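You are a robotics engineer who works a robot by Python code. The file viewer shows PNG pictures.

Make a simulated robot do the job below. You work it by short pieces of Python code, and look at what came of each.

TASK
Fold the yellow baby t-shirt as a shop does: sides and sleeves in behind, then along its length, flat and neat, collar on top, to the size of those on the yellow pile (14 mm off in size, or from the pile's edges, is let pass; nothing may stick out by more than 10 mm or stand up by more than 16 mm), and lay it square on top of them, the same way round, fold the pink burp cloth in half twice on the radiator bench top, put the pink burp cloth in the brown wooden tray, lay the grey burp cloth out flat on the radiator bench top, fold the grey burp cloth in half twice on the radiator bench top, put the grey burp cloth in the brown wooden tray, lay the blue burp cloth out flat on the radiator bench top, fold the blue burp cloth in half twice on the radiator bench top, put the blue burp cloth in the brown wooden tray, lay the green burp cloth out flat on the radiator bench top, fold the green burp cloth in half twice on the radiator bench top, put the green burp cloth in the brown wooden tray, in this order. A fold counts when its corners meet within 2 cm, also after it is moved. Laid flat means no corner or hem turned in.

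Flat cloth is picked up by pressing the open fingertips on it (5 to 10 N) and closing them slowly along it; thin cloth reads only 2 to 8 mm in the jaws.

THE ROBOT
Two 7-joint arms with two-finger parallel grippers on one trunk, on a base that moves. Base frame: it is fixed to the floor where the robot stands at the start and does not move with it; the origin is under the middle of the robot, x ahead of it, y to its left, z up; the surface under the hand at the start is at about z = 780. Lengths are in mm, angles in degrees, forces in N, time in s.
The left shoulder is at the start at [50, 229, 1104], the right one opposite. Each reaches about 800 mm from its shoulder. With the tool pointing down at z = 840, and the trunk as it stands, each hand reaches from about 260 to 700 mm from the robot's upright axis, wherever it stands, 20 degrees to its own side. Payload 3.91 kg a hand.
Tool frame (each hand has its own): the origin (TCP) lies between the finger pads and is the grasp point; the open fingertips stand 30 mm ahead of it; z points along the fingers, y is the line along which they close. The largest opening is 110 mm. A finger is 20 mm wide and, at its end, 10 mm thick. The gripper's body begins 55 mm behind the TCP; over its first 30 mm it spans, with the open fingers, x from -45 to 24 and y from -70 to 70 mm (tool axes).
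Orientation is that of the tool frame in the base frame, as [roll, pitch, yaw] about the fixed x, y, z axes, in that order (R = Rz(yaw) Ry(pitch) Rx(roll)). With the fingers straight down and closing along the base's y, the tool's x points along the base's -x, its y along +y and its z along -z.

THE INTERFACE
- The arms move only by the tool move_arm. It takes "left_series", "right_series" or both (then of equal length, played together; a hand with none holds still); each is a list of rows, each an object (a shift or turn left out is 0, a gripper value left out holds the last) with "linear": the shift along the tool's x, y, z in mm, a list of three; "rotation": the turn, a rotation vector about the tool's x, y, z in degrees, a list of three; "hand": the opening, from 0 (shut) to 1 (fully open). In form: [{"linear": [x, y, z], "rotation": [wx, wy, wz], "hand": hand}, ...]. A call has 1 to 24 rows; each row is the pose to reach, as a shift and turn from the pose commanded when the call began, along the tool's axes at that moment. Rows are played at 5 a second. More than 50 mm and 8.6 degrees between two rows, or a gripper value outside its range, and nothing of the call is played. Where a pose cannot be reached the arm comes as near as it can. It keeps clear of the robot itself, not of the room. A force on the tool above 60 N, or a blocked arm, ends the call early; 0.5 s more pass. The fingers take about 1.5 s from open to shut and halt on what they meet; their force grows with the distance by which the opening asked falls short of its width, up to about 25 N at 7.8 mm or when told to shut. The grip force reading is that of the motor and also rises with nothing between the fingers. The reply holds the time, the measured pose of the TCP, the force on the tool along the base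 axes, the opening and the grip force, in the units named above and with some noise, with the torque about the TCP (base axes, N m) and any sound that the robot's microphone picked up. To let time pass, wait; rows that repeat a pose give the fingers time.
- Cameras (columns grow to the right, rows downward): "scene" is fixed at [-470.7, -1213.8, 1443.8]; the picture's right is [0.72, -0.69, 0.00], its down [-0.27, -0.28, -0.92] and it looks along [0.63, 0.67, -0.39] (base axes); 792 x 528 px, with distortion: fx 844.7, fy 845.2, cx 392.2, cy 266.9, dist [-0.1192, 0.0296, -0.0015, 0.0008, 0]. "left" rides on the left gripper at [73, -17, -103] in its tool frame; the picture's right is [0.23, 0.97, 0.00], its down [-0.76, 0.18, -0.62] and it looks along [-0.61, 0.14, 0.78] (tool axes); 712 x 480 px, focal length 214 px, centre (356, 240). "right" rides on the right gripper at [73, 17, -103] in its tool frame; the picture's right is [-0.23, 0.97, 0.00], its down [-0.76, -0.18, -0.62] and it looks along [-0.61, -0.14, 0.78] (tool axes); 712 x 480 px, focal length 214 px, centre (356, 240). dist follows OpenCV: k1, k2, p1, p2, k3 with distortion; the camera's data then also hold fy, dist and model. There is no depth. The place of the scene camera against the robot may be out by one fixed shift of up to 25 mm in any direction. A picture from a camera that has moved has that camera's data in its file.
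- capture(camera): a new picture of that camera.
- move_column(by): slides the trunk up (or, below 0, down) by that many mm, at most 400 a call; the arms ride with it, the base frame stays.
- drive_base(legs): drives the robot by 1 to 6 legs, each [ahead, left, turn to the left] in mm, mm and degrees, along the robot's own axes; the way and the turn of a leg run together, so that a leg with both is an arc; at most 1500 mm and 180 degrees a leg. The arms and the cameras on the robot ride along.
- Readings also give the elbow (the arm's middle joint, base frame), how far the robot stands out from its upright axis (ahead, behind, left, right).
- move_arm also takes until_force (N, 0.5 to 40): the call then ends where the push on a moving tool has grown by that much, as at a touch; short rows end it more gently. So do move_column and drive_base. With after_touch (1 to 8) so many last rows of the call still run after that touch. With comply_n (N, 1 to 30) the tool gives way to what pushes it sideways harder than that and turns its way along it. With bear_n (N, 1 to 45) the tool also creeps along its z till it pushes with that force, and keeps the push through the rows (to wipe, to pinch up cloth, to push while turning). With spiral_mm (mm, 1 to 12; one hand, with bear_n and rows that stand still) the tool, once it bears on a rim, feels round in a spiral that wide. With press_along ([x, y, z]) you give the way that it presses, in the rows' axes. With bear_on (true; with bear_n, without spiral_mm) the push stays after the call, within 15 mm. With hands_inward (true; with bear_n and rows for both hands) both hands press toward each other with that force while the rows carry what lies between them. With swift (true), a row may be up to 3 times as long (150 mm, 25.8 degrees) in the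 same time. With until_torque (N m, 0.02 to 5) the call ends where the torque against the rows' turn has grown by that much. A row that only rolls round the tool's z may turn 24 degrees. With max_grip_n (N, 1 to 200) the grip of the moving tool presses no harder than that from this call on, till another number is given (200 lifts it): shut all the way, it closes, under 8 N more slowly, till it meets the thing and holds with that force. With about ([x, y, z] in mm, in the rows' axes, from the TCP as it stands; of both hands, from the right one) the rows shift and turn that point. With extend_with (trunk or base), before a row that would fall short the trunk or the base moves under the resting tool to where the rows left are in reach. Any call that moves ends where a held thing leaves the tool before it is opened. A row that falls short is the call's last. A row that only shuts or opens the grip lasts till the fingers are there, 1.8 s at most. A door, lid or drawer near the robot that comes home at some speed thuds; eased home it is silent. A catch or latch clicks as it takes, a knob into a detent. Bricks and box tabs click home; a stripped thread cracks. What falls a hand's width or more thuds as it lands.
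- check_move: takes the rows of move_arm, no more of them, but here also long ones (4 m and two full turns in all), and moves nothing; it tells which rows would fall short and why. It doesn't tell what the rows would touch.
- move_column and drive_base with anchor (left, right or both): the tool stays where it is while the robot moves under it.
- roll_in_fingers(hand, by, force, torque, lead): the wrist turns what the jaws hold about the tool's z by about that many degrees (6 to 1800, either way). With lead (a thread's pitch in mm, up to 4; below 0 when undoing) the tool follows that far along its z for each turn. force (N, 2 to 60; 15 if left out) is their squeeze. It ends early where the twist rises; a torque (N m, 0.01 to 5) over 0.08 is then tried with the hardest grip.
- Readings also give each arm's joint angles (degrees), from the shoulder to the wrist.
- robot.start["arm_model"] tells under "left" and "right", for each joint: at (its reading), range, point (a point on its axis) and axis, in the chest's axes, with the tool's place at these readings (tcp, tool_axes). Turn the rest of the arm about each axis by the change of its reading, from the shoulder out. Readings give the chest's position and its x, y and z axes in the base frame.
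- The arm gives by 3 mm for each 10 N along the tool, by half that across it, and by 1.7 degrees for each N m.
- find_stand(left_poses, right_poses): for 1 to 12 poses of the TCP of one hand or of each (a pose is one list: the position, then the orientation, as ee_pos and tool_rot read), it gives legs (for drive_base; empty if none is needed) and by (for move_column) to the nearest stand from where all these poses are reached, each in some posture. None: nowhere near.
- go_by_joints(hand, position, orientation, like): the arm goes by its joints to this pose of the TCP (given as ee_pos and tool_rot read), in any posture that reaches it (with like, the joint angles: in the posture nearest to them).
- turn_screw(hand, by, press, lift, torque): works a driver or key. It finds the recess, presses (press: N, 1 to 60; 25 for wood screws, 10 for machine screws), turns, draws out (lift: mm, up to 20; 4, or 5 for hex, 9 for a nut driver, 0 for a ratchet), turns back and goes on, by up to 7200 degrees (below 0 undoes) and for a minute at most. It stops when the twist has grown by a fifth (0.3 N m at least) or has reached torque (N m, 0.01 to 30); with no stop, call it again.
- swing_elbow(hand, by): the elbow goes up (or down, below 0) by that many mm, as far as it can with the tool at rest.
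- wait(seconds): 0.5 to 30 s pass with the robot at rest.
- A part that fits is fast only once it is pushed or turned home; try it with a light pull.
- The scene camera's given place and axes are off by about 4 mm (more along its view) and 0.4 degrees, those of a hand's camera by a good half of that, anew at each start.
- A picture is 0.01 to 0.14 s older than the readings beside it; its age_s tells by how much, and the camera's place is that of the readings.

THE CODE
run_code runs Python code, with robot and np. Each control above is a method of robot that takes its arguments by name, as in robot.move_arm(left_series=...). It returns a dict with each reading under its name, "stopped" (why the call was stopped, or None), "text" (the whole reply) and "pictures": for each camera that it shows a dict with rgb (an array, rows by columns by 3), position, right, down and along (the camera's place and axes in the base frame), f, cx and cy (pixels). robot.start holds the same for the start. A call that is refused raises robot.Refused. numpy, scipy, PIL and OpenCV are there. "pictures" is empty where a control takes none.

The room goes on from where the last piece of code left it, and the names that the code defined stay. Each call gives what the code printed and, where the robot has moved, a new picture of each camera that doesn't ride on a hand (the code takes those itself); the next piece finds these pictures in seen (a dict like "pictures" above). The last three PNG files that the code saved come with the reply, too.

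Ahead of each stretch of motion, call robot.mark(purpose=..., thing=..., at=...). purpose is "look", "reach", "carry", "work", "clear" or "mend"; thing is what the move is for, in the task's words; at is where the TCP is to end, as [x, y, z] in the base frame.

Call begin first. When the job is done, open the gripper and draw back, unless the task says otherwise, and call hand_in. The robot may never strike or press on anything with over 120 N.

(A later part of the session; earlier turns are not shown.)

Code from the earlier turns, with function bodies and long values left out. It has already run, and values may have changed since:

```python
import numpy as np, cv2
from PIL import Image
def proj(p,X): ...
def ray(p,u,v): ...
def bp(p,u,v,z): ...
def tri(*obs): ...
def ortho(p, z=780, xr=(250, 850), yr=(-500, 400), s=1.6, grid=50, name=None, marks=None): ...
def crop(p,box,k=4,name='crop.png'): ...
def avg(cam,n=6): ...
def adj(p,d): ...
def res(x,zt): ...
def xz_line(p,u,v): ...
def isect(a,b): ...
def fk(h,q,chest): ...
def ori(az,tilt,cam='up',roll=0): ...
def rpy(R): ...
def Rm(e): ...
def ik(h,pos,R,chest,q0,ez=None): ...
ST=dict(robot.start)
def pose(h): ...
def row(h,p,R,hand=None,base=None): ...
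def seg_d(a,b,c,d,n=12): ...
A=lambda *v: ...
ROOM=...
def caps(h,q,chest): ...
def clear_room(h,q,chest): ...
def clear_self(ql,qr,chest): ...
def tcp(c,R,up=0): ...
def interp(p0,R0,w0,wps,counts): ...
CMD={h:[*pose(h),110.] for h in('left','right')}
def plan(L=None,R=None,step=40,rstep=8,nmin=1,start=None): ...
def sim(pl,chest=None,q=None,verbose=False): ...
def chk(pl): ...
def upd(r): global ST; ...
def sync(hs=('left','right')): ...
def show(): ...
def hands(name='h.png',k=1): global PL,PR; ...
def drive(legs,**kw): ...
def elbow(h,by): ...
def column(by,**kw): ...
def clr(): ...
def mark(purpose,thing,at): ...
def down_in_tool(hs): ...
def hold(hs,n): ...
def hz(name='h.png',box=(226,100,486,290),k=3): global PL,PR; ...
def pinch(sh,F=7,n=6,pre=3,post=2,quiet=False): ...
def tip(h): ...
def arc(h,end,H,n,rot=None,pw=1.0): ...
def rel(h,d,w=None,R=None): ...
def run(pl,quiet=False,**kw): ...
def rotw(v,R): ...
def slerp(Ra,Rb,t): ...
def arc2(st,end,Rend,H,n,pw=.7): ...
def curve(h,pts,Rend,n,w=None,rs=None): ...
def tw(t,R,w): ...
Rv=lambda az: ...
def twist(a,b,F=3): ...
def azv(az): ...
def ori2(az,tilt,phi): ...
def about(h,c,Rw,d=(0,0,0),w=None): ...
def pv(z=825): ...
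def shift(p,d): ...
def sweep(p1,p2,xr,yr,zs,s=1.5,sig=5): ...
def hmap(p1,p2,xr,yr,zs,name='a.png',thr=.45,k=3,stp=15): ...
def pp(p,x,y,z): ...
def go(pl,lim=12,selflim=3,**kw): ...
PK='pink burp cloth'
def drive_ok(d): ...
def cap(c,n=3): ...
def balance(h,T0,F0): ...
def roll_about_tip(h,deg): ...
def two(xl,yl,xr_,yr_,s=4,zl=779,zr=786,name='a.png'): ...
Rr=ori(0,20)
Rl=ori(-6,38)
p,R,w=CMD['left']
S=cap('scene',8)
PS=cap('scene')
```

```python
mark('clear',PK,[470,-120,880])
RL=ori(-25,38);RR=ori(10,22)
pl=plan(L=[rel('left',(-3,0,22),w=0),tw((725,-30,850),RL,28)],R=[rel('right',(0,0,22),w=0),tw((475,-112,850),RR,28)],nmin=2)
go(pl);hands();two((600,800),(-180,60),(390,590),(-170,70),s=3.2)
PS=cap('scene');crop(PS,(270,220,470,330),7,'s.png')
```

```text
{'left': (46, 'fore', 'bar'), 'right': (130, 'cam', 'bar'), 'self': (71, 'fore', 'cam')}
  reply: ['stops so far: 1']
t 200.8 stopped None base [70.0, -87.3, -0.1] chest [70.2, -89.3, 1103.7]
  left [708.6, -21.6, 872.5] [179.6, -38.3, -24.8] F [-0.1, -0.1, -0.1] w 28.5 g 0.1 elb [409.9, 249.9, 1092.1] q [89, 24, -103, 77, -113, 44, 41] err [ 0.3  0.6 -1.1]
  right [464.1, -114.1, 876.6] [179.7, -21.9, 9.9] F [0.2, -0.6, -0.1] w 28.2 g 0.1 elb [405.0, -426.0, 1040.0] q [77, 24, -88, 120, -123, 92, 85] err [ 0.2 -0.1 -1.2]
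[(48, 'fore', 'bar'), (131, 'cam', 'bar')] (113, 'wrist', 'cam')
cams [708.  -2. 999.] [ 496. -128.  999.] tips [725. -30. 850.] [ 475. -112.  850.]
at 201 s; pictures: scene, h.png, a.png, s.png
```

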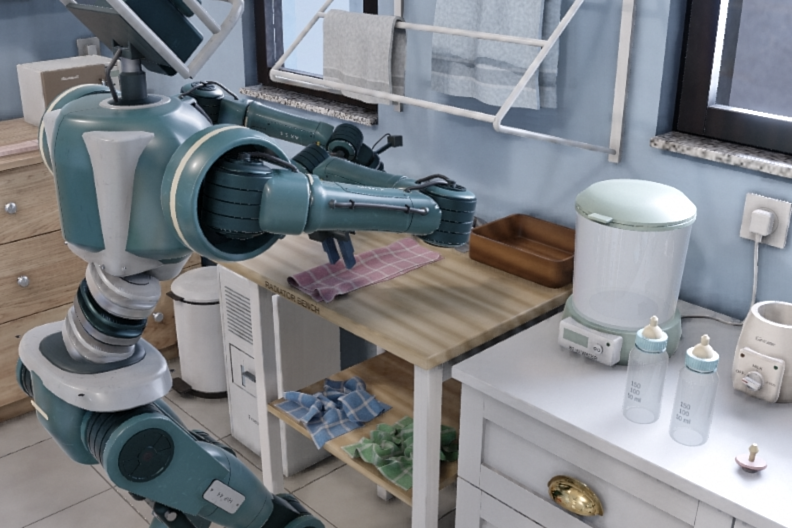

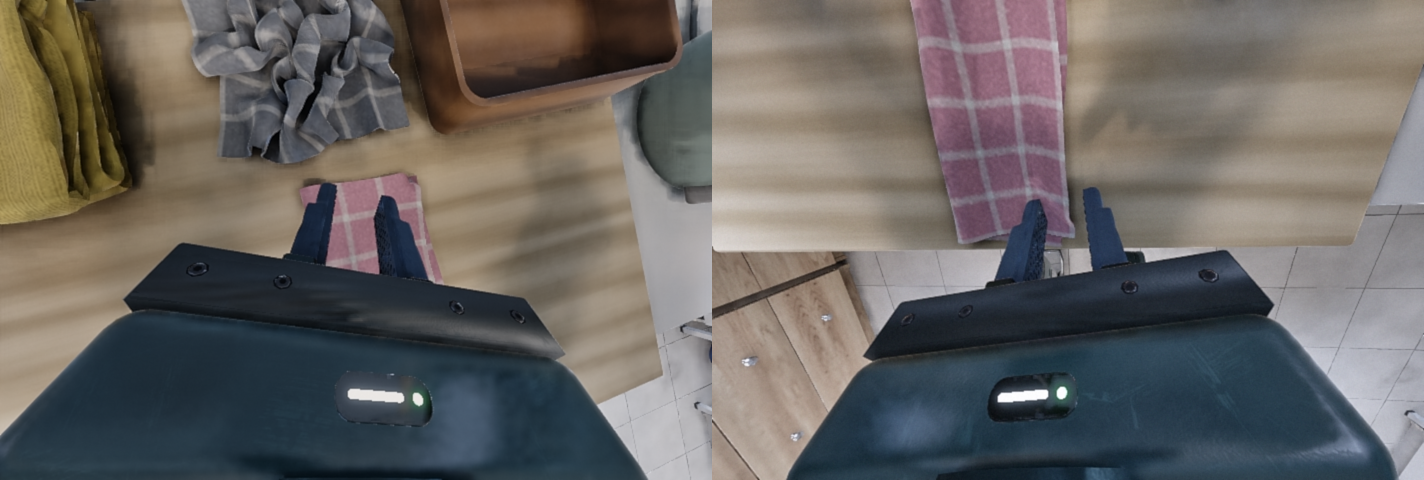

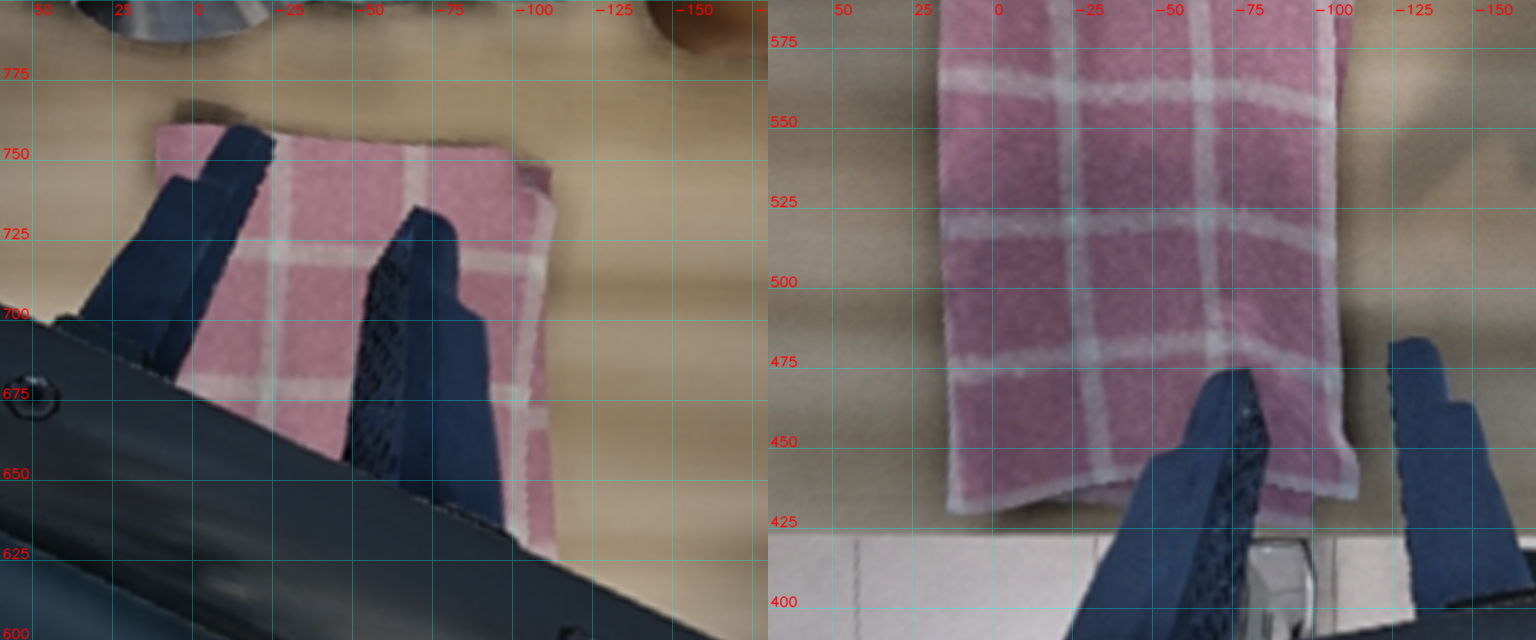

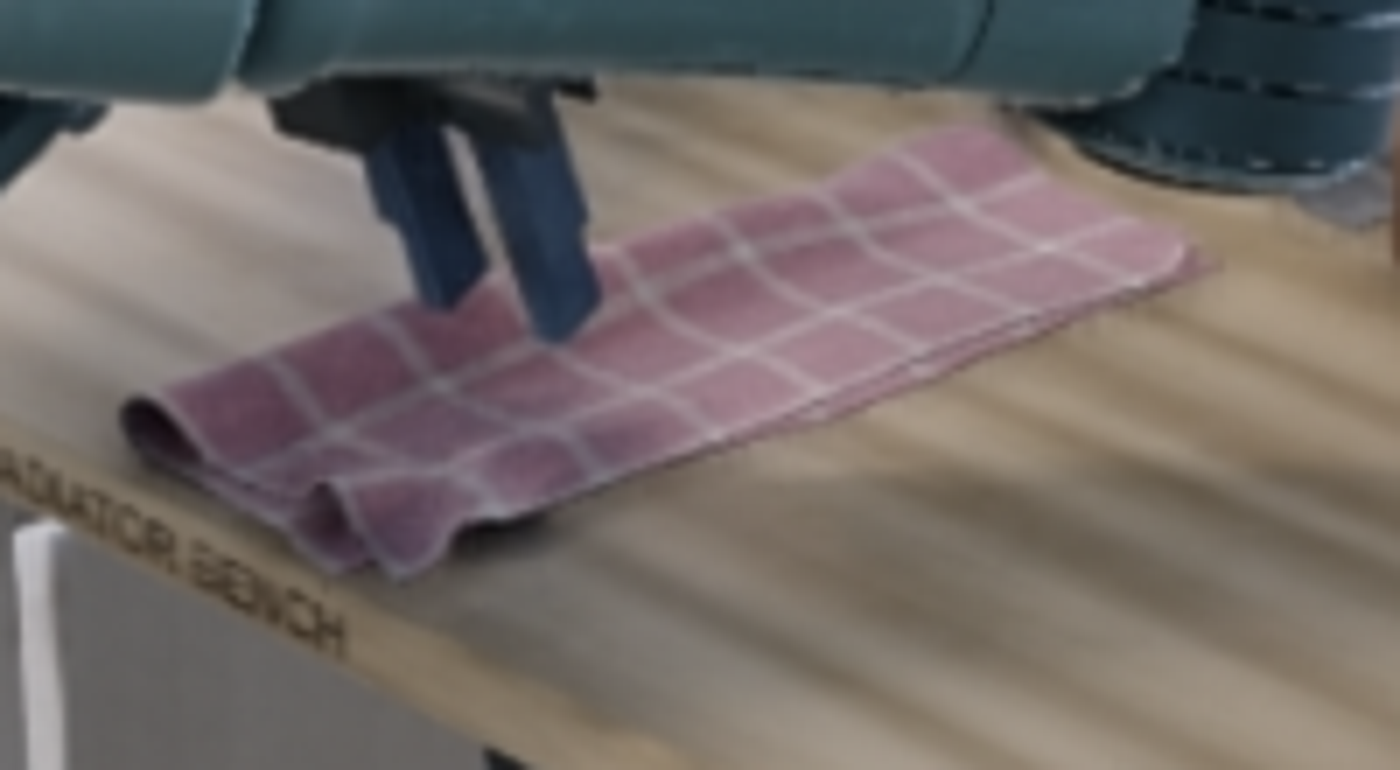

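```python
PL=cap('left',8);PR=cap('right',8);PS=cap('scene',8)
a=Image.fromarray(PL['rgb']).crop((380,160,440,210)).resize((720,600),Image.BICUBIC)
b=Image.fromarray(PR['rgb']).crop((290,170,380,255)).resize((720,680),Image.BICUBIC).crop((0,80,720,680))
Image.fromarray(np.hstack([np.array(a),np.array(b)])).save('a.png')
a=Image.fromarray(PS['rgb']).crop((405,230,450,270)).resize((720,640),Image.LANCZOS)
b=Image.fromarray(PS['rgb']).crop((285,262,357,326)).resize((720,640),Image.LANCZOS)
Image.fromarray(np.hstack([np.array(a),np.array(b)])).save('s.png')
```

```text
at 201 s; pictures: a.png, s.png
```

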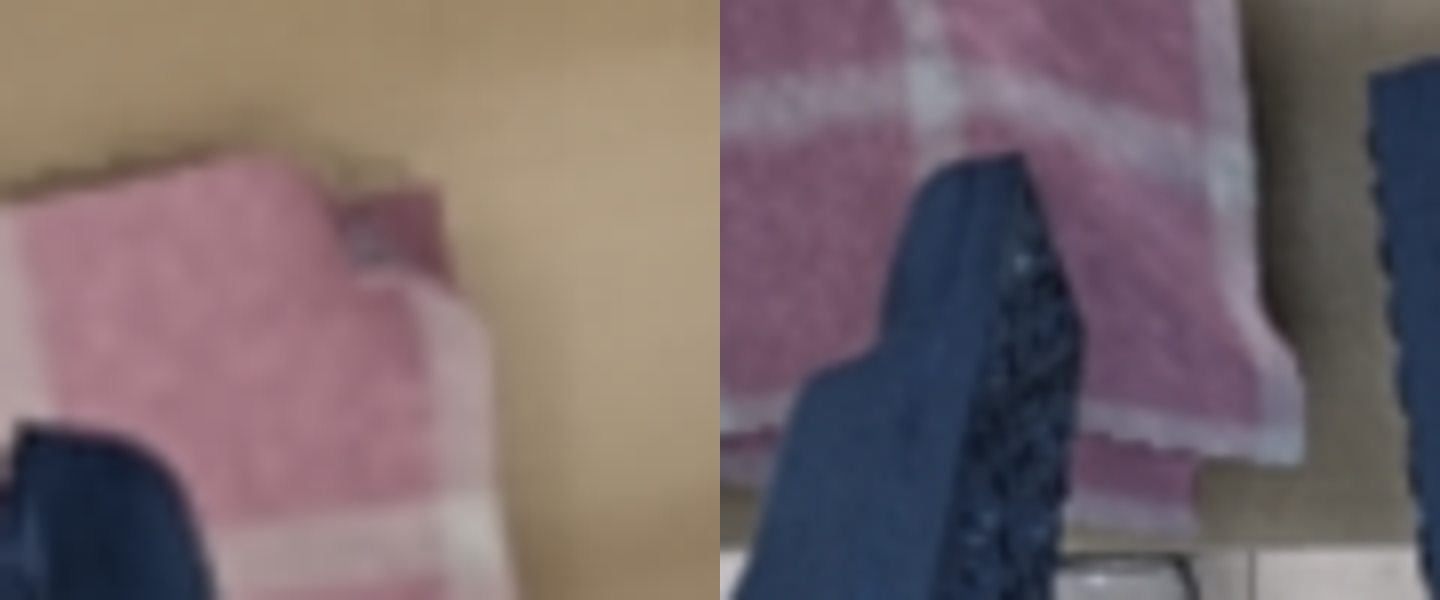

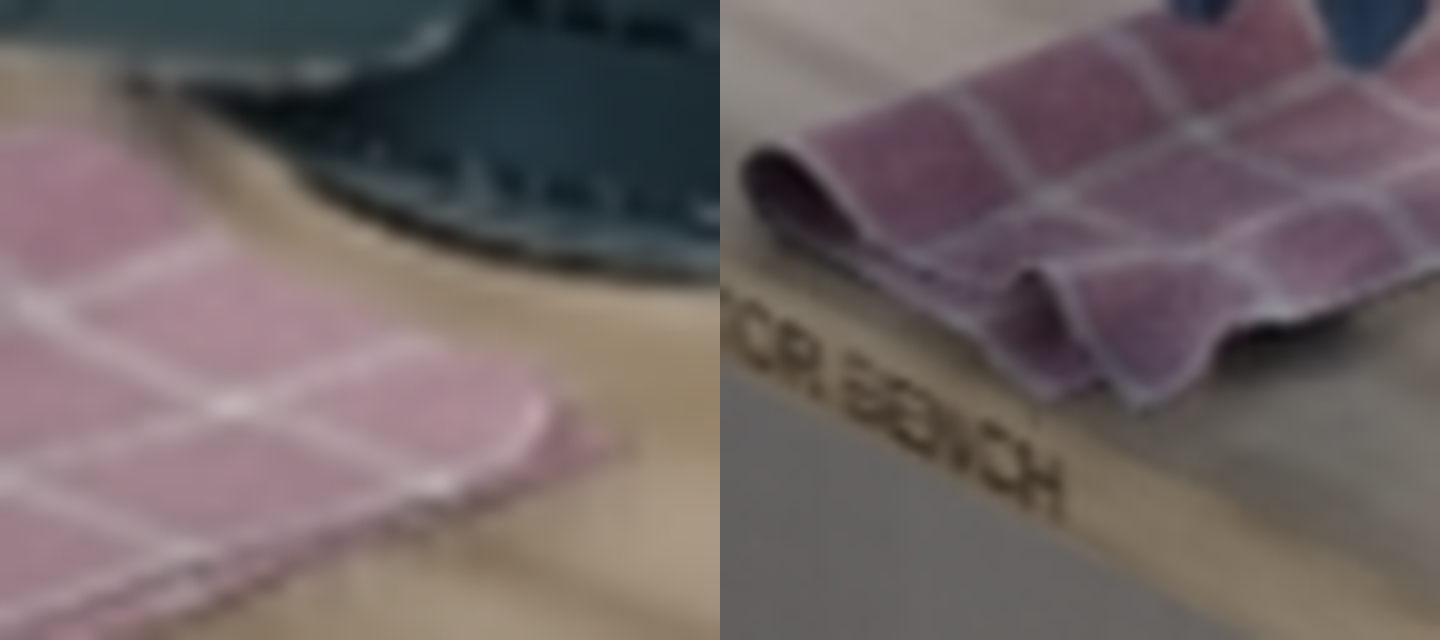

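```python
def vortho(p,x=None,y=None,hr=(0,1),zr=(770,830),s=8,grid=10,name=None):
    H=int((zr[1]-zr[0])*s);W=int(abs(hr[1]-hr[0])*s)
    zs=zr[1]-(np.arange(H)+.5)/s;hs=hr[0]+np.sign(hr[1]-hr[0])*(np.arange(W)+.5)/s
    Z,Hh=np.meshgrid(zs,hs,indexing='ij')
    P=np.stack([np.full_like(Z,x),Hh,Z],-1) if x is not None else np.stack([Hh,np.full_like(Z,y),Z],-1)
    uv=proj(p,P).astype(np.float32);im=cv2.remap(np.ascontiguousarray(p['rgb']),uv[...,0],uv[...,1],cv2.INTER_CUBIC);ov=im.copy()
    for z in range(int(np.ceil(zr[0]/grid)*grid),int(zr[1])+1,grid):
        r=int((zr[1]-z)*s);cv2.line(ov,(0,r),(W,r),(0,255,255),1);cv2.putText(im,str(z),(2,r-2),0,.45,(255,0,0),1,cv2.LINE_AA)
    for h in range(int(np.ceil(min(hr)/grid)*grid),int(max(hr))+1,grid):
        c=int(abs(h-hr[0])*s);cv2.line(ov,(c,0),(c,H),(0,255,255),1);cv2.putText(im,str(h),(c+2,14),0,.45,(255,0,0),1,cv2.LINE_AA)
    im=cv2.addWeighted(im,.75,ov,.25,0)
    if name:Image.fromarray(im).save(name)
    return im
a=vortho(PS,x=424,hr=(30,-140),zr=(765,825));b=vortho(PS,y=-108,hr=(400,570),zr=(765,825))
Image.fromarray(np.vstack([a,b])).save('a.png')
print(bp(PS,317.5,302,781),bp(PS,327,302.8,781),bp(PS,405+635/16,230+445/16,781),bp(PS,405+550/16,230+400/16,790))
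print(tri((PS,327,302.8),(PR,290+(1302-720)/8,170+(462+80)/8)),tri((PS,317.5,302),(PR,290+(1195-720)/8,170+(530+80)/8)),tri((PS,405+635/16,230+445/16),(PL,380+442/12,160+185/12)))
```

```text
[ 415.43524675 -101.4815889   781.        ] [ 426.21609404 -116.24967455  781.        ] [ 748.64355093 -113.68514772  781.        ] [ 735.5664395  -110.35979497  790.        ]
(array([ 430.3, -113.3,  778.3]), [1.4, 1.4]) (array([420.3, -97.9, 777.6]), [1.7, 1.7]) (array([ 747.4, -113.3,  780.7]), [1.2, 1.2])
at 201 s; pictures: a.png
```

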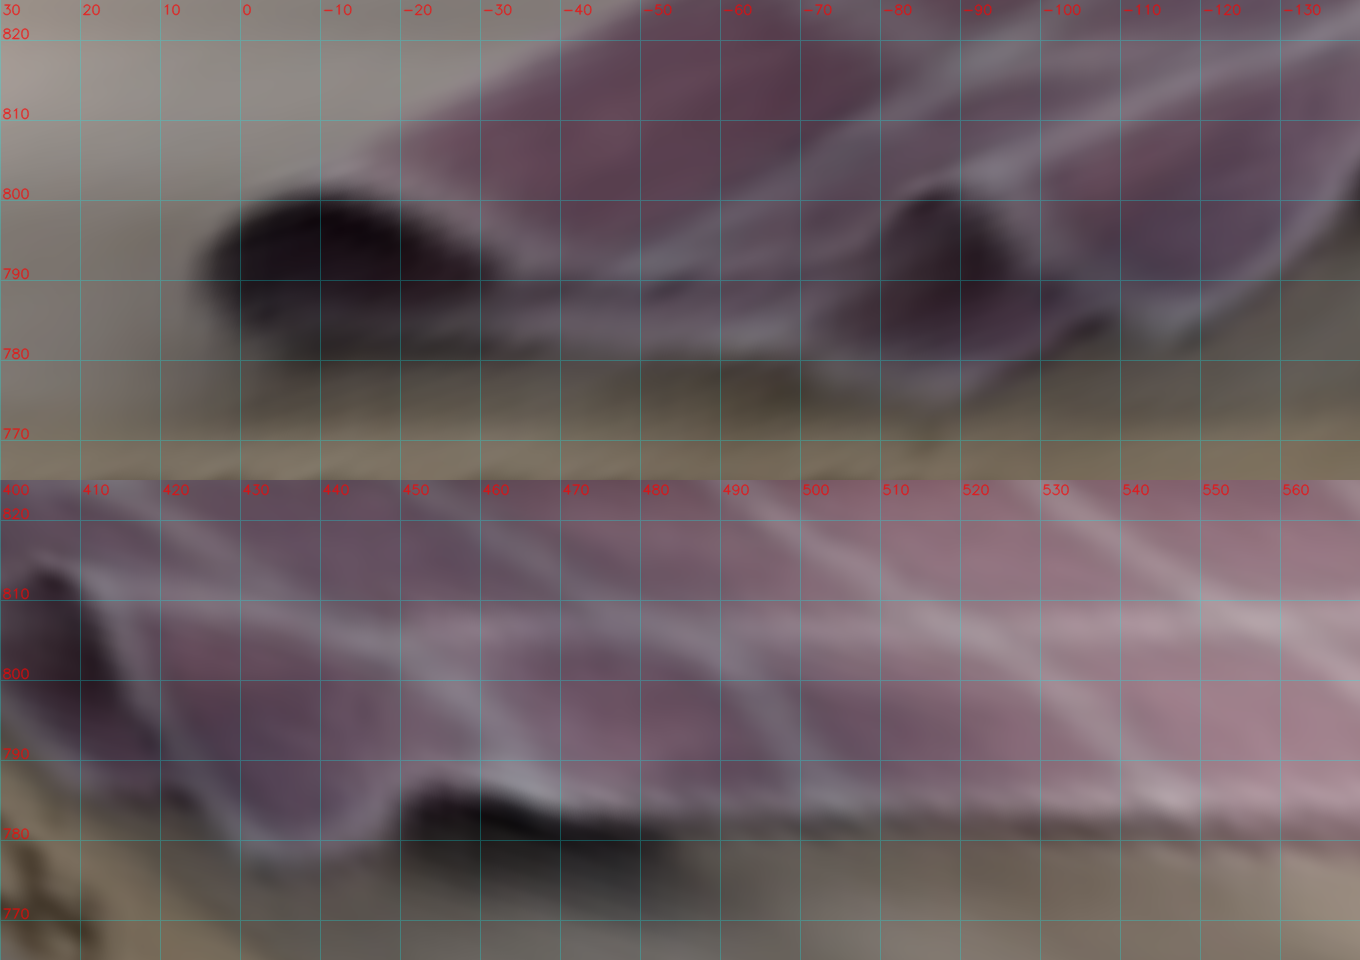

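```python
mark('mend',PK,[430,-86,800])
RL=ori(-70,42);RR=ori(0,50)
pl=plan(L=[(tcp((590,-25),ori(-45,40),70),ori(-45,40),10),(tcp((450,-42),RL,32),RL,0)],R=[(tcp((440,-98),ori(5,37),55),ori(5,37),10),(tcp((426,-86),RR,28),RR,0)])
go(pl);hands();two((390,520),(-150,40),(390,520),(-150,40),s=4)
PS=cap('scene');crop(PS,(270,240,390,320),10,'s.png')
```

```text
sim 8 rows {'left': (54, 'fore', 'bar', 0), 'lefterr': 0, 'right': (132, 'elbow', 'rstrut', 0), 'righterr': 0, 'self': (-6, 'body', 'body', 7)}
check: every row is in reach

Traceback (most recent call last):
  File "code79", line 4, in <module>
    go(pl);hands();two((390,520),(-150,40),(390,520),(-150,40),s=4)
    ~~^^^^
  File "code57", line 8, in go
    if bad: print(t);raise RuntimeError('not run: %s'%bad)
                     ^^^^^^^^^^^^^^^^^^^^^^^^^^^^^^^^^^^^^
RuntimeError: not run: ['self']
at 201 s; pictures: scene
```

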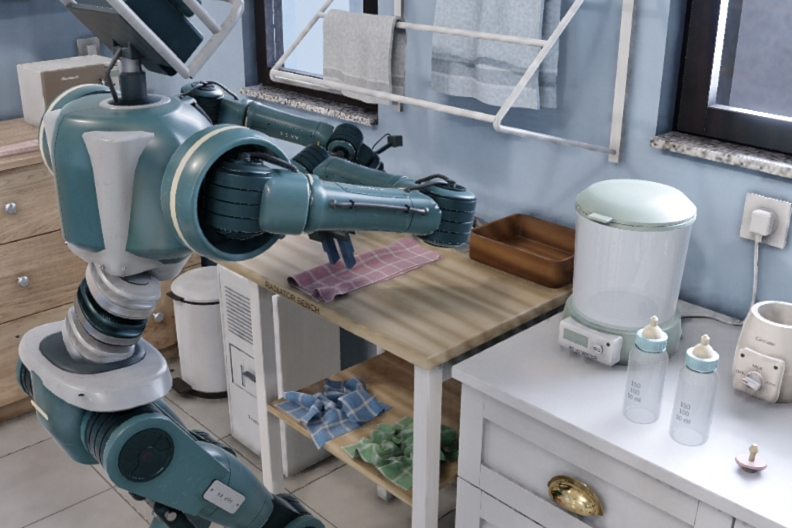

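```python
for aL,tL,aR,tR in[(-90,45,10,50),(-85,45,20,50),(-80,45,25,50),(-90,48,15,50)]:
    RL=ori(aL,tL);RR=ori(aR,tR)
    pl=plan(L=[(tcp((590,-20),ori(-50,42),70),ori(-50,42),10),(tcp((450,-42),RL,5),RL,0)],R=[(tcp((440,-98),ori(12,37),55),ori(12,37),10),(tcp((426,-86),RR,5),RR,0)])
    q=sim(pl);print(q['left'].round(),q['right'].round())
```

```text
sim 10 rows {'left': (55, 'fore', 'bar', 0), 'lefterr': 0, 'right': (114, 'elbow', 'rstrut', 9), 'righterr': 0, 'self': (9, 'fing', 'fing', 9)}
[  78.   49. -106.  114.  -78.   31.  -42.] [  79.    9. -121.  128. -164.   98.  121.]
sim 9 rows {'left': (55, 'fore', 'bar', 0), 'lefterr': 0, 'right': (80, 'elbow', 'bar', 8), 'righterr': 0, 'self': (9, 'fing', 'fing', 8)}
[  81.   50. -111.  117.  -86.   26.  -30.] [  93.    5. -134.  131. -164.   85.  130.]
sim 8 rows {'left': (55, 'fore', 'bar', 0), 'lefterr': 0, 'right': (98, 'elbow', 'bar', 7), 'righterr': 0, 'self': (9, 'fing', 'fing', 7)}
[  85.   49. -116.  119.  -99.   21.  -13.] [ 108.   -9. -145.  132. -164.   75.  149.]
sim 10 rows {'left': (55, 'fore', 'bar', 0), 'lefterr': 0, 'right': (95, 'elbow', 'rstrut', 9), 'righterr': 0, 'self': (10, 'fing', 'fing', 9)}
[  75.   51. -104.  113.  -74.   30.  -47.] [  85.    8. -126.  130. -164.   92.  124.]
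at 201 s; pictures: none, as the robot has not moved
```

```python
print([ (j['range']) for j in robot.start['arm_model']['right']['joints']] if 'joints' in robot.start['arm_model']['right'] else robot.start['arm_model']['right'].keys())
for aL,tL,aR,tR in[(-80,42,70,38),(-80,45,55,35),(-85,45,40,33),(-90,48,20,35)]:
    RL=ori(aL,tL);RR=ori(aR,tR)
    pl=plan(L=[(tcp((590,-20),ori(-50,42),70),ori(-50,42),10),(tcp((450,-40),RL,5),RL,0)],R=[(tcp((440,-108),ori(aR/2+5,30),55),ori(aR/2+5,30),10),(tcp((424,-90),RR,5),RR,0)])
    q=sim(pl);print(q['left'].round(),q['right'].round());chk(pl)
```

```text
dict_keys(['at', 'range', 'point', 'axis', 'slides', 'tcp', 'tool_axes'])
sim 8 rows {'left': (55, 'fore', 'bar', 0), 'lefterr': 0, 'right': (138, 'cam', 'bar', 0), 'righterr': 0, 'self': (13, 'fing', 'fing', 7)}
[  86.   48. -116.  119. -101.   25.  -10.] [  73.   40. -103.  126. -131.   44.   28.]
check: every row is in reach
sim 8 rows {'left': (55, 'fore', 'bar', 0), 'lefterr': 0, 'right': (138, 'cam', 'bar', 0), 'righterr': 0, 'self': (13, 'fing', 'fing', 7)}
[  85.   50. -116.  119.  -98.   21.  -14.] [  72.   36. -101.  129. -142.   58.   50.]
check: every row is in reach
sim 9 rows {'left': (55, 'fore', 'bar', 0), 'lefterr': 0, 'right': (137, 'elbow', 'rstrut', 0), 'righterr': 0, 'self': (12, 'fing', 'fing', 8)}
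[  81.   50. -111.  117.  -86.   26.  -30.] [  71.   30. -101.  130. -147.   71.   69.]
check: every row is in reach
sim 10 rows {'left': (55, 'fore', 'bar', 0), 'lefterr': 0, 'right': (135, 'elbow', 'rstrut', 0), 'righterr': 0, 'self': (14, 'fing', 'fing', 9)}
[  75.   51. -104.  113.  -74.   30.  -48.] [  70.   23. -103.  129. -153.   87.   91.]
check: every row is in reach
at 201 s; pictures: scene
```

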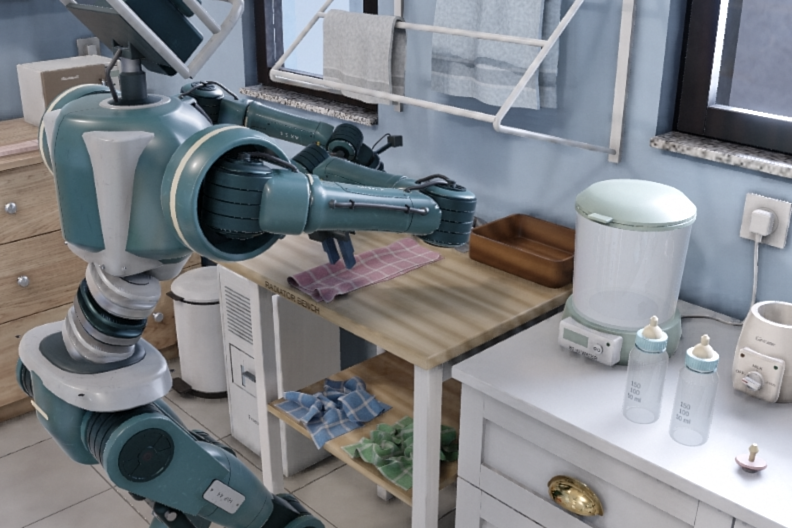

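```python
print(robot.start['arm_model']['right']['range'],robot.start['arm_model']['left']['range'])
RL=ori(-80,42);RR=ori(72,38)
pl=plan(L=[(tcp((590,-20),ori(-50,42),70),ori(-50,42),10),(tcp((450,-40),RL,24),RL,0)],R=[(tcp((440,-108),ori(42,30),58),ori(42,30),10),(tcp((422,-90),RR,26),RR,0)])
go(pl);hands();two((390,520),(-150,40),(390,520),(-150,40),s=4)
PS=cap('scene');crop(PS,(270,240,390,320),10,'s.png')
```

```text
[[-66.0, 170.0], [-23.0, 147.0], [-147.0, 147.0], [2.0, 144.0], [-164.0, 164.0], [-115.0, 115.0], [-172.0, 172.0]] [[-66.0, 170.0], [-23.0, 147.0], [-147.0, 147.0], [2.0, 144.0], [-164.0, 164.0], [-115.0, 115.0], [-172.0, 172.0]]
{'left': (53, 'fore', 'bar'), 'right': (136, 'cam', 'bar'), 'self': (14, 'fing', 'fing')}
  reply: ['stops so far: 1']
t 203.2 stopped None base [70.0, -87.3, -0.1] chest [70.2, -89.3, 1102.3]
  left [448.4, -25.7, 830.8] [180.0, -42.1, -79.9] F [-0.2, -0.1, -0.1] w 0.0 g 19.3 elb [337.0, 361.0, 1090.0] q [89, 49, -116, 121, -98, 26, -10] err [ 0.9  0.4 -1.8]
  right [418.4, -101.7, 835.4] [179.8, -38.0, 71.8] F [-0.4, -0.5, -0.6] w 0.0 g 19.8 elb [356.0, -509.0, 1031.9] q [74, 41, -99, 128, -126, 46, 24] err [ 0.2 -0.1 -0.2]
[(171, 'fore', 'bar'), (184, 'elbow', 'steril')] (14, 'fing', 'fing')
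cams [462.  -6. 956.] [ 435. -113.  961.] tips [451.  -45.9 810.4] [423.9 -84.  811.9]
at 203 s; pictures: scene, h.png, a.png, s.png
```

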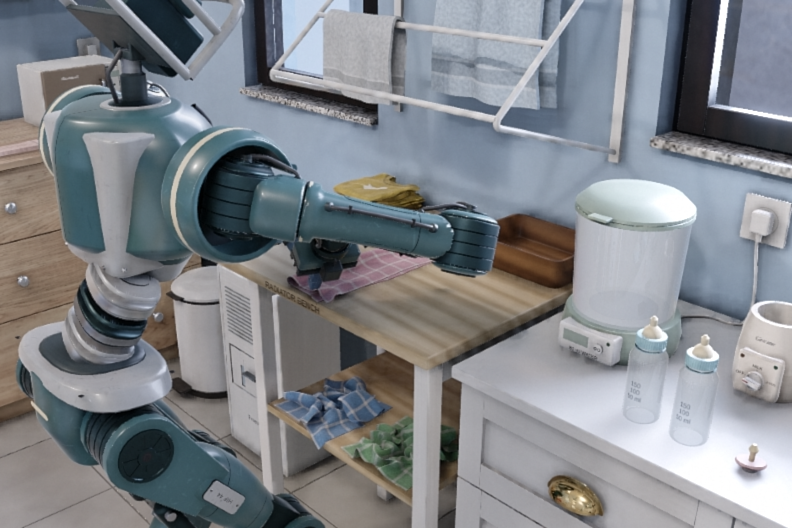

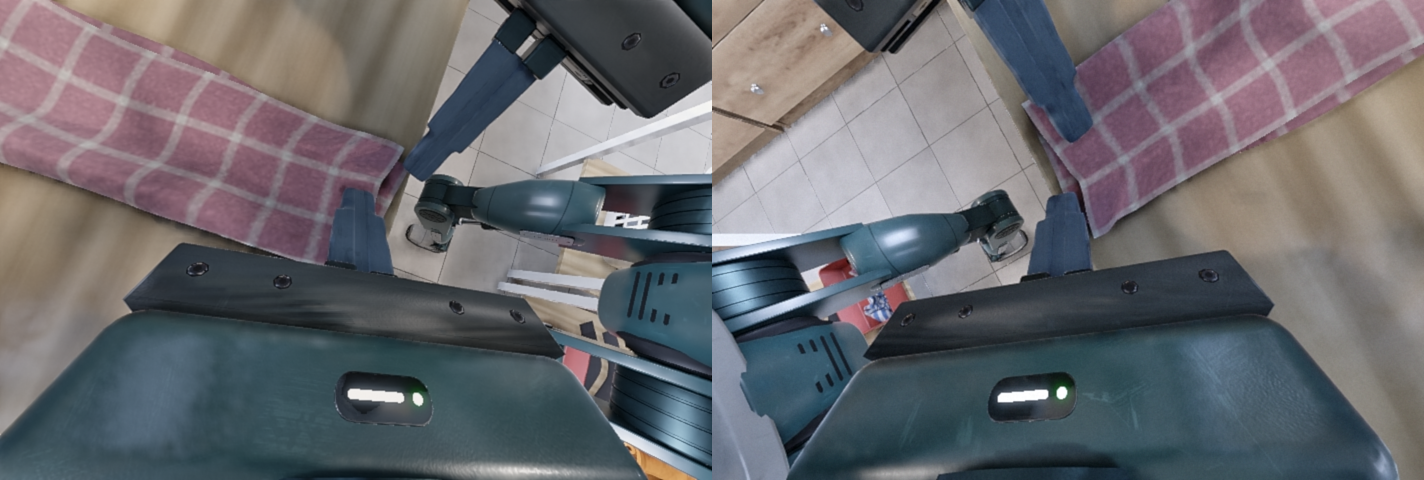

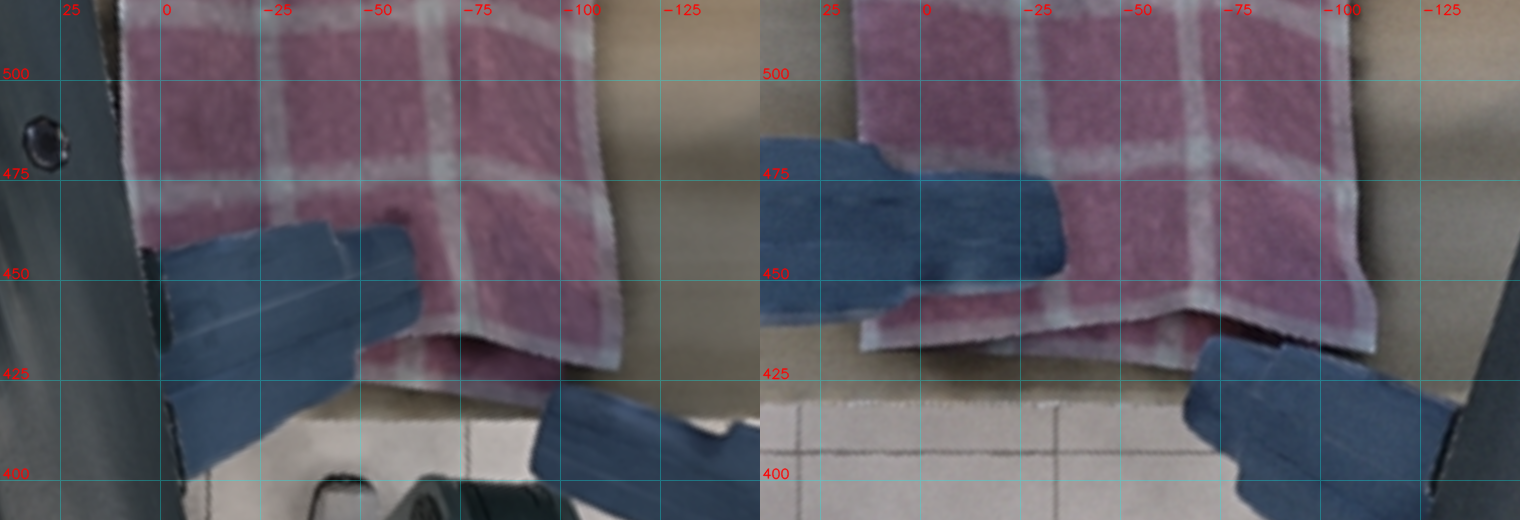

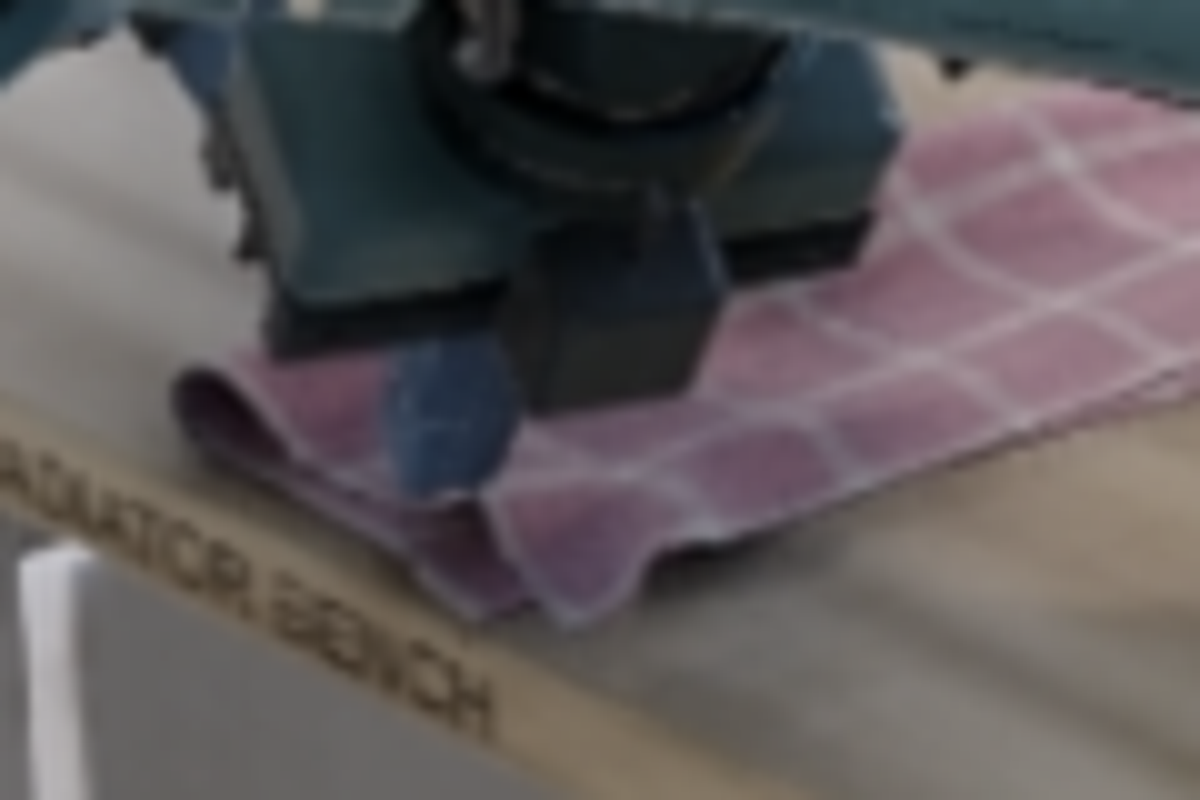

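```python
RR=CMD['right'][1];RL=CMD['left'][1]
mark('mend',PK,tcp((424,-85),RR,5))
run(plan(L=[(tcp((448,-42),RL,9),RL,0)],R=[(tcp((424,-85),RR,12),RR,0)]),quiet=True)
run(plan(R=[rel('right',(0,0,-12),w=0)],step=2),until_force=3.5,quiet=True)
run(plan(L=[rel('left',(0,0,-12),w=0)],step=1.5),until_force=1.5)
print(tip('left'),tip('right'))
mark('mend',PK,CMD['left'][0]+A(-3,16,0))
run(plan(L=[rel('left',(-3,16,0),w=0)],step=3),bear_n=1.5,press_along=down_in_tool(['left']))
hands();two((390,520),(-150,40),(390,520),(-150,40),s=4)
PS=cap('scene');crop(PS,(270,240,390,320),10,'s.png')
```

```text
reply: ['stops so far: 1']
  reply: ['stops so far: 1', "stopped in row 6 (right hand): the force on the tool changed by as much as was asked; the commanded pose now lies on the row's line, as far along as the tool got"]
  reply: ['stops so far: 1', "stopped in row 8 (left hand): the force on the tool changed by as much as was asked; the commanded pose now lies on the row's line, as far along as the tool got"]
t 207.7 stopped stopped in row 8 (left hand): the force on the tool changed by as much as was asked; the commanded pose now lies on the row's line, as far along as the tool got base [70.0, -87.3, -0.1] chest [70.1, -89.4, 1102.6]
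  left [445.9, -27.8, 807.2] [179.9, -42.1, -79.9] F [-0.3, 0.0, 0.8] w 0.0 g 20.2 elb [341.0, 356.9, 1077.1] q [86, 48, -117, 119, -102, 24, -8] err [0. 0. 0.]
  right [420.3, -96.5, 813.1] [-180.0, -37.7, 72.0] F [-0.3, -0.8, 0.2] w 0.0 g 19.8 elb [358.8, -501.0, 1022.1] q [72, 40, -101, 125, -128, 45, 24] err [-0.1  0.   0. ]
[(179, 'fore', 'lstrut'), (180, 'elbow', 'steril')] (6, 'fing', 'fing')
[449.37556183 -47.61026617 784.94075867] [426.06916744 -79.05209671 789.36329401]
  reply: ['stops so far: 1']
t 209.2 stopped None base [70.0, -87.2, -0.1] chest [70.1, -89.4, 1102.6]
  left [443.1, -12.1, 806.9] [180.0, -42.2, -79.9] F [0.0, -1.2, 2.3] w 0.0 g 19.4 elb [329.1, 367.9, 1078.9] q [86, 51, -117, 120, -99, 24, -13] err [0. 0. 0.]
  right [420.2, -96.3, 813.2] [-180.0, -37.7, 72.0] F [-0.1, -0.3, 0.0] w 0.0 g 19.1 elb [359.0, -499.9, 1022.1] q [72, 40, -101, 125, -128, 45, 24] err [-0.2  0.2  0.1]
[(184, 'fore', 'lstrut'), (180, 'elbow', 'steril')] (19, 'fing', 'fing')
cams [457.   8. 932.] [ 438. -107.  939.] tips [446.6 -31.9 784.7] [426.1 -79.1 789.4]
at 209 s; pictures: scene, h.png, a.png, s.png
```

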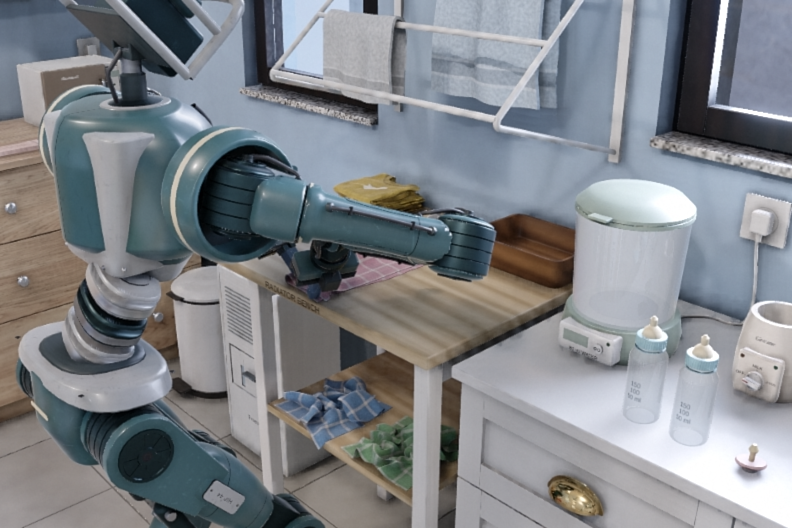

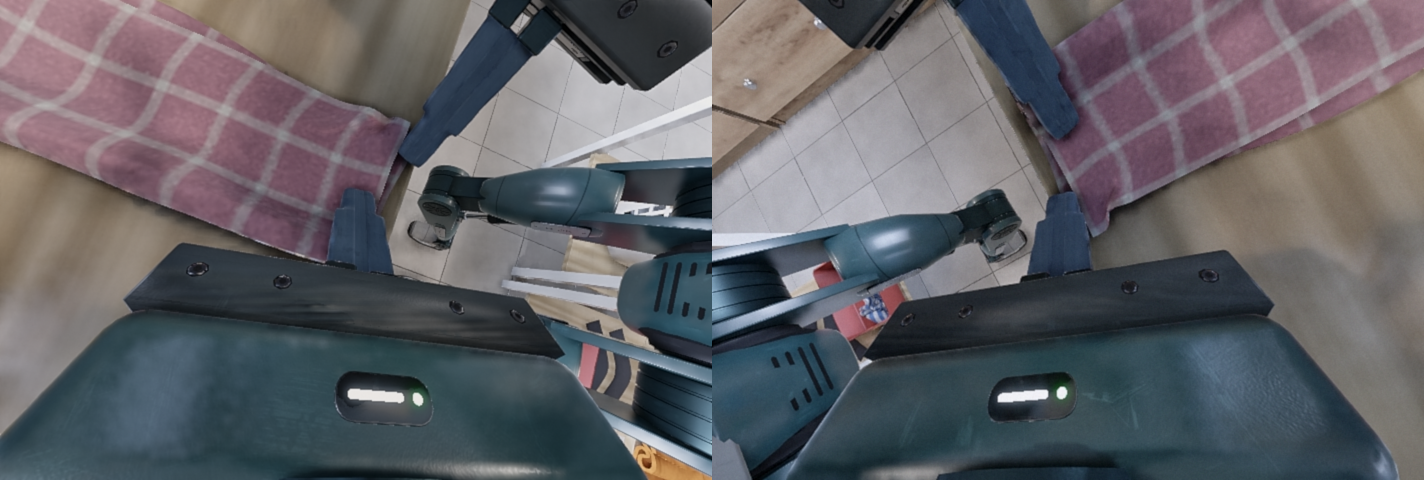

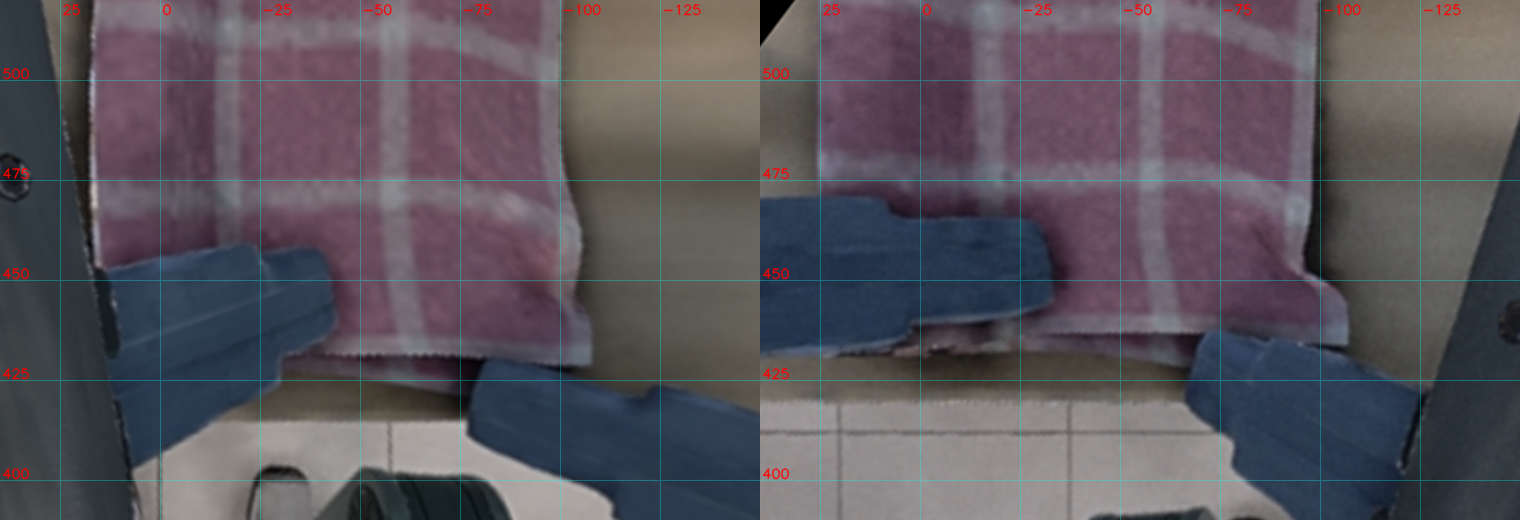

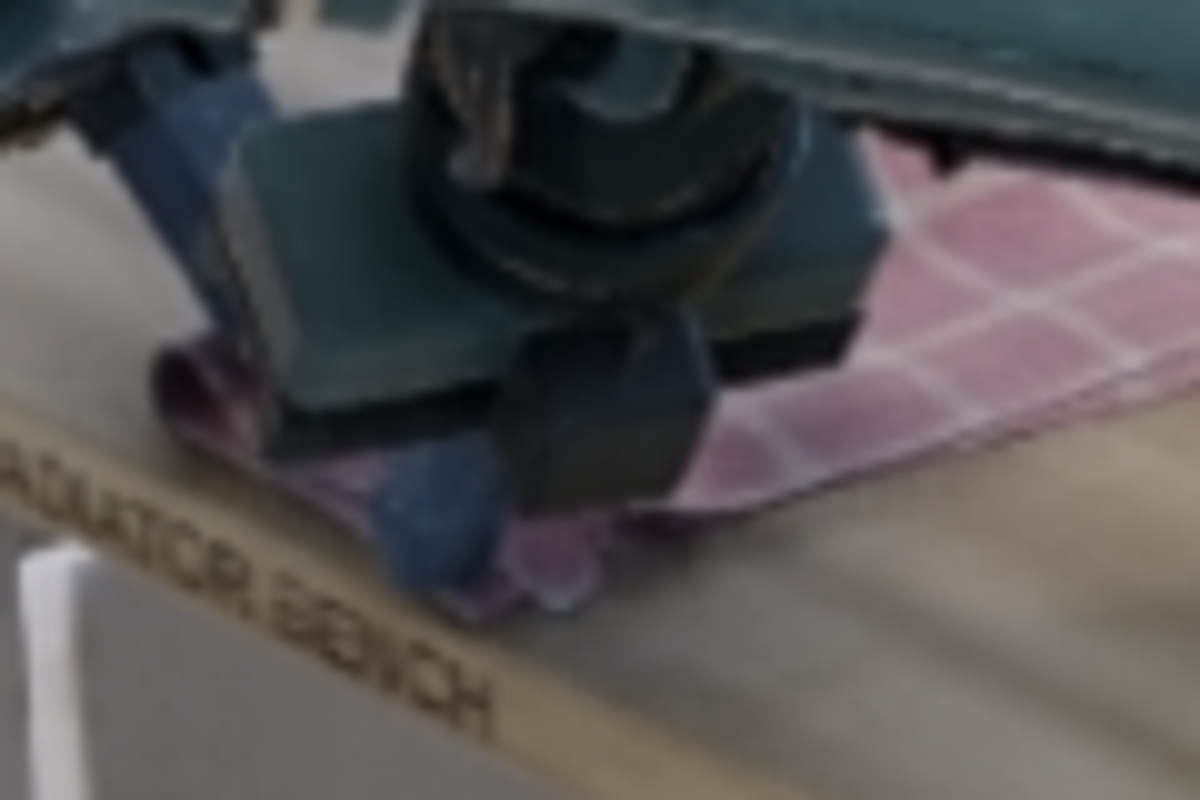

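```python
run(plan(R=[rel('right',(-1,0,-1.3),w=0)],nmin=2),quiet=True);print(ST['right_ft_force'])
run(plan(L=[rel('left',(-2,8,0),w=0)],step=3),bear_n=1.5,press_along=down_in_tool(['left']),quiet=True)
mark('clear',PK,[470,-130,870])
RL=ori(-62,42);RR=ori(55,34)
pl=plan(L=[rel('left',(0,0,22),w=0),tw((520,10,850),RL,20)],R=[rel('right',(-2,0,22),w=0),tw((470,-125,850),RR,20)],nmin=2)
go(pl);hands();two((390,570),(-150,50),(390,570),(-150,50),s=3.8)
PS=cap('scene');crop(PS,(270,240,390,320),10,'s.png')
```

```text
reply: ['stops so far: 1']
[0.4, -0.4, 2.5]
  reply: ['stops so far: 1']
{'left': (122, 'cam', 'bar'), 'right': (141, 'cam', 'bar'), 'self': (28, 'fing', 'fing')}
  reply: ['stops so far: 1']
t 212.6 stopped None base [70.0, -87.3, -0.1] chest [70.3, -89.3, 1103.0]
  left [510.8, 27.3, 872.4] [179.8, -41.9, -61.9] F [-0.2, -0.2, 0.0] w 20.5 g 0.1 elb [308.9, 386.0, 1110.0] q [95, 56, -113, 119, -100, 30, 4] err [ 0.2 -0.4  0.1]
  right [460.3, -138.7, 874.4] [-179.8, -34.3, 54.8] F [0.0, -0.6, -0.4] w 20.0 g 0.0 elb [351.0, -522.2, 1060.9] q [80, 45, -95, 128, -122, 56, 36] err [-0.1  0.  -0.5]
[(121, 'cam', 'bar'), (142, 'cam', 'bar')] (109, 'fing', 'fing')
cams [518.  50. 998.] [ 478. -148. 1000.] tips [520.  10. 850.] [ 470. -125.  850.]
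at 213 s; pictures: scene, h.png, a.png, s.png
```

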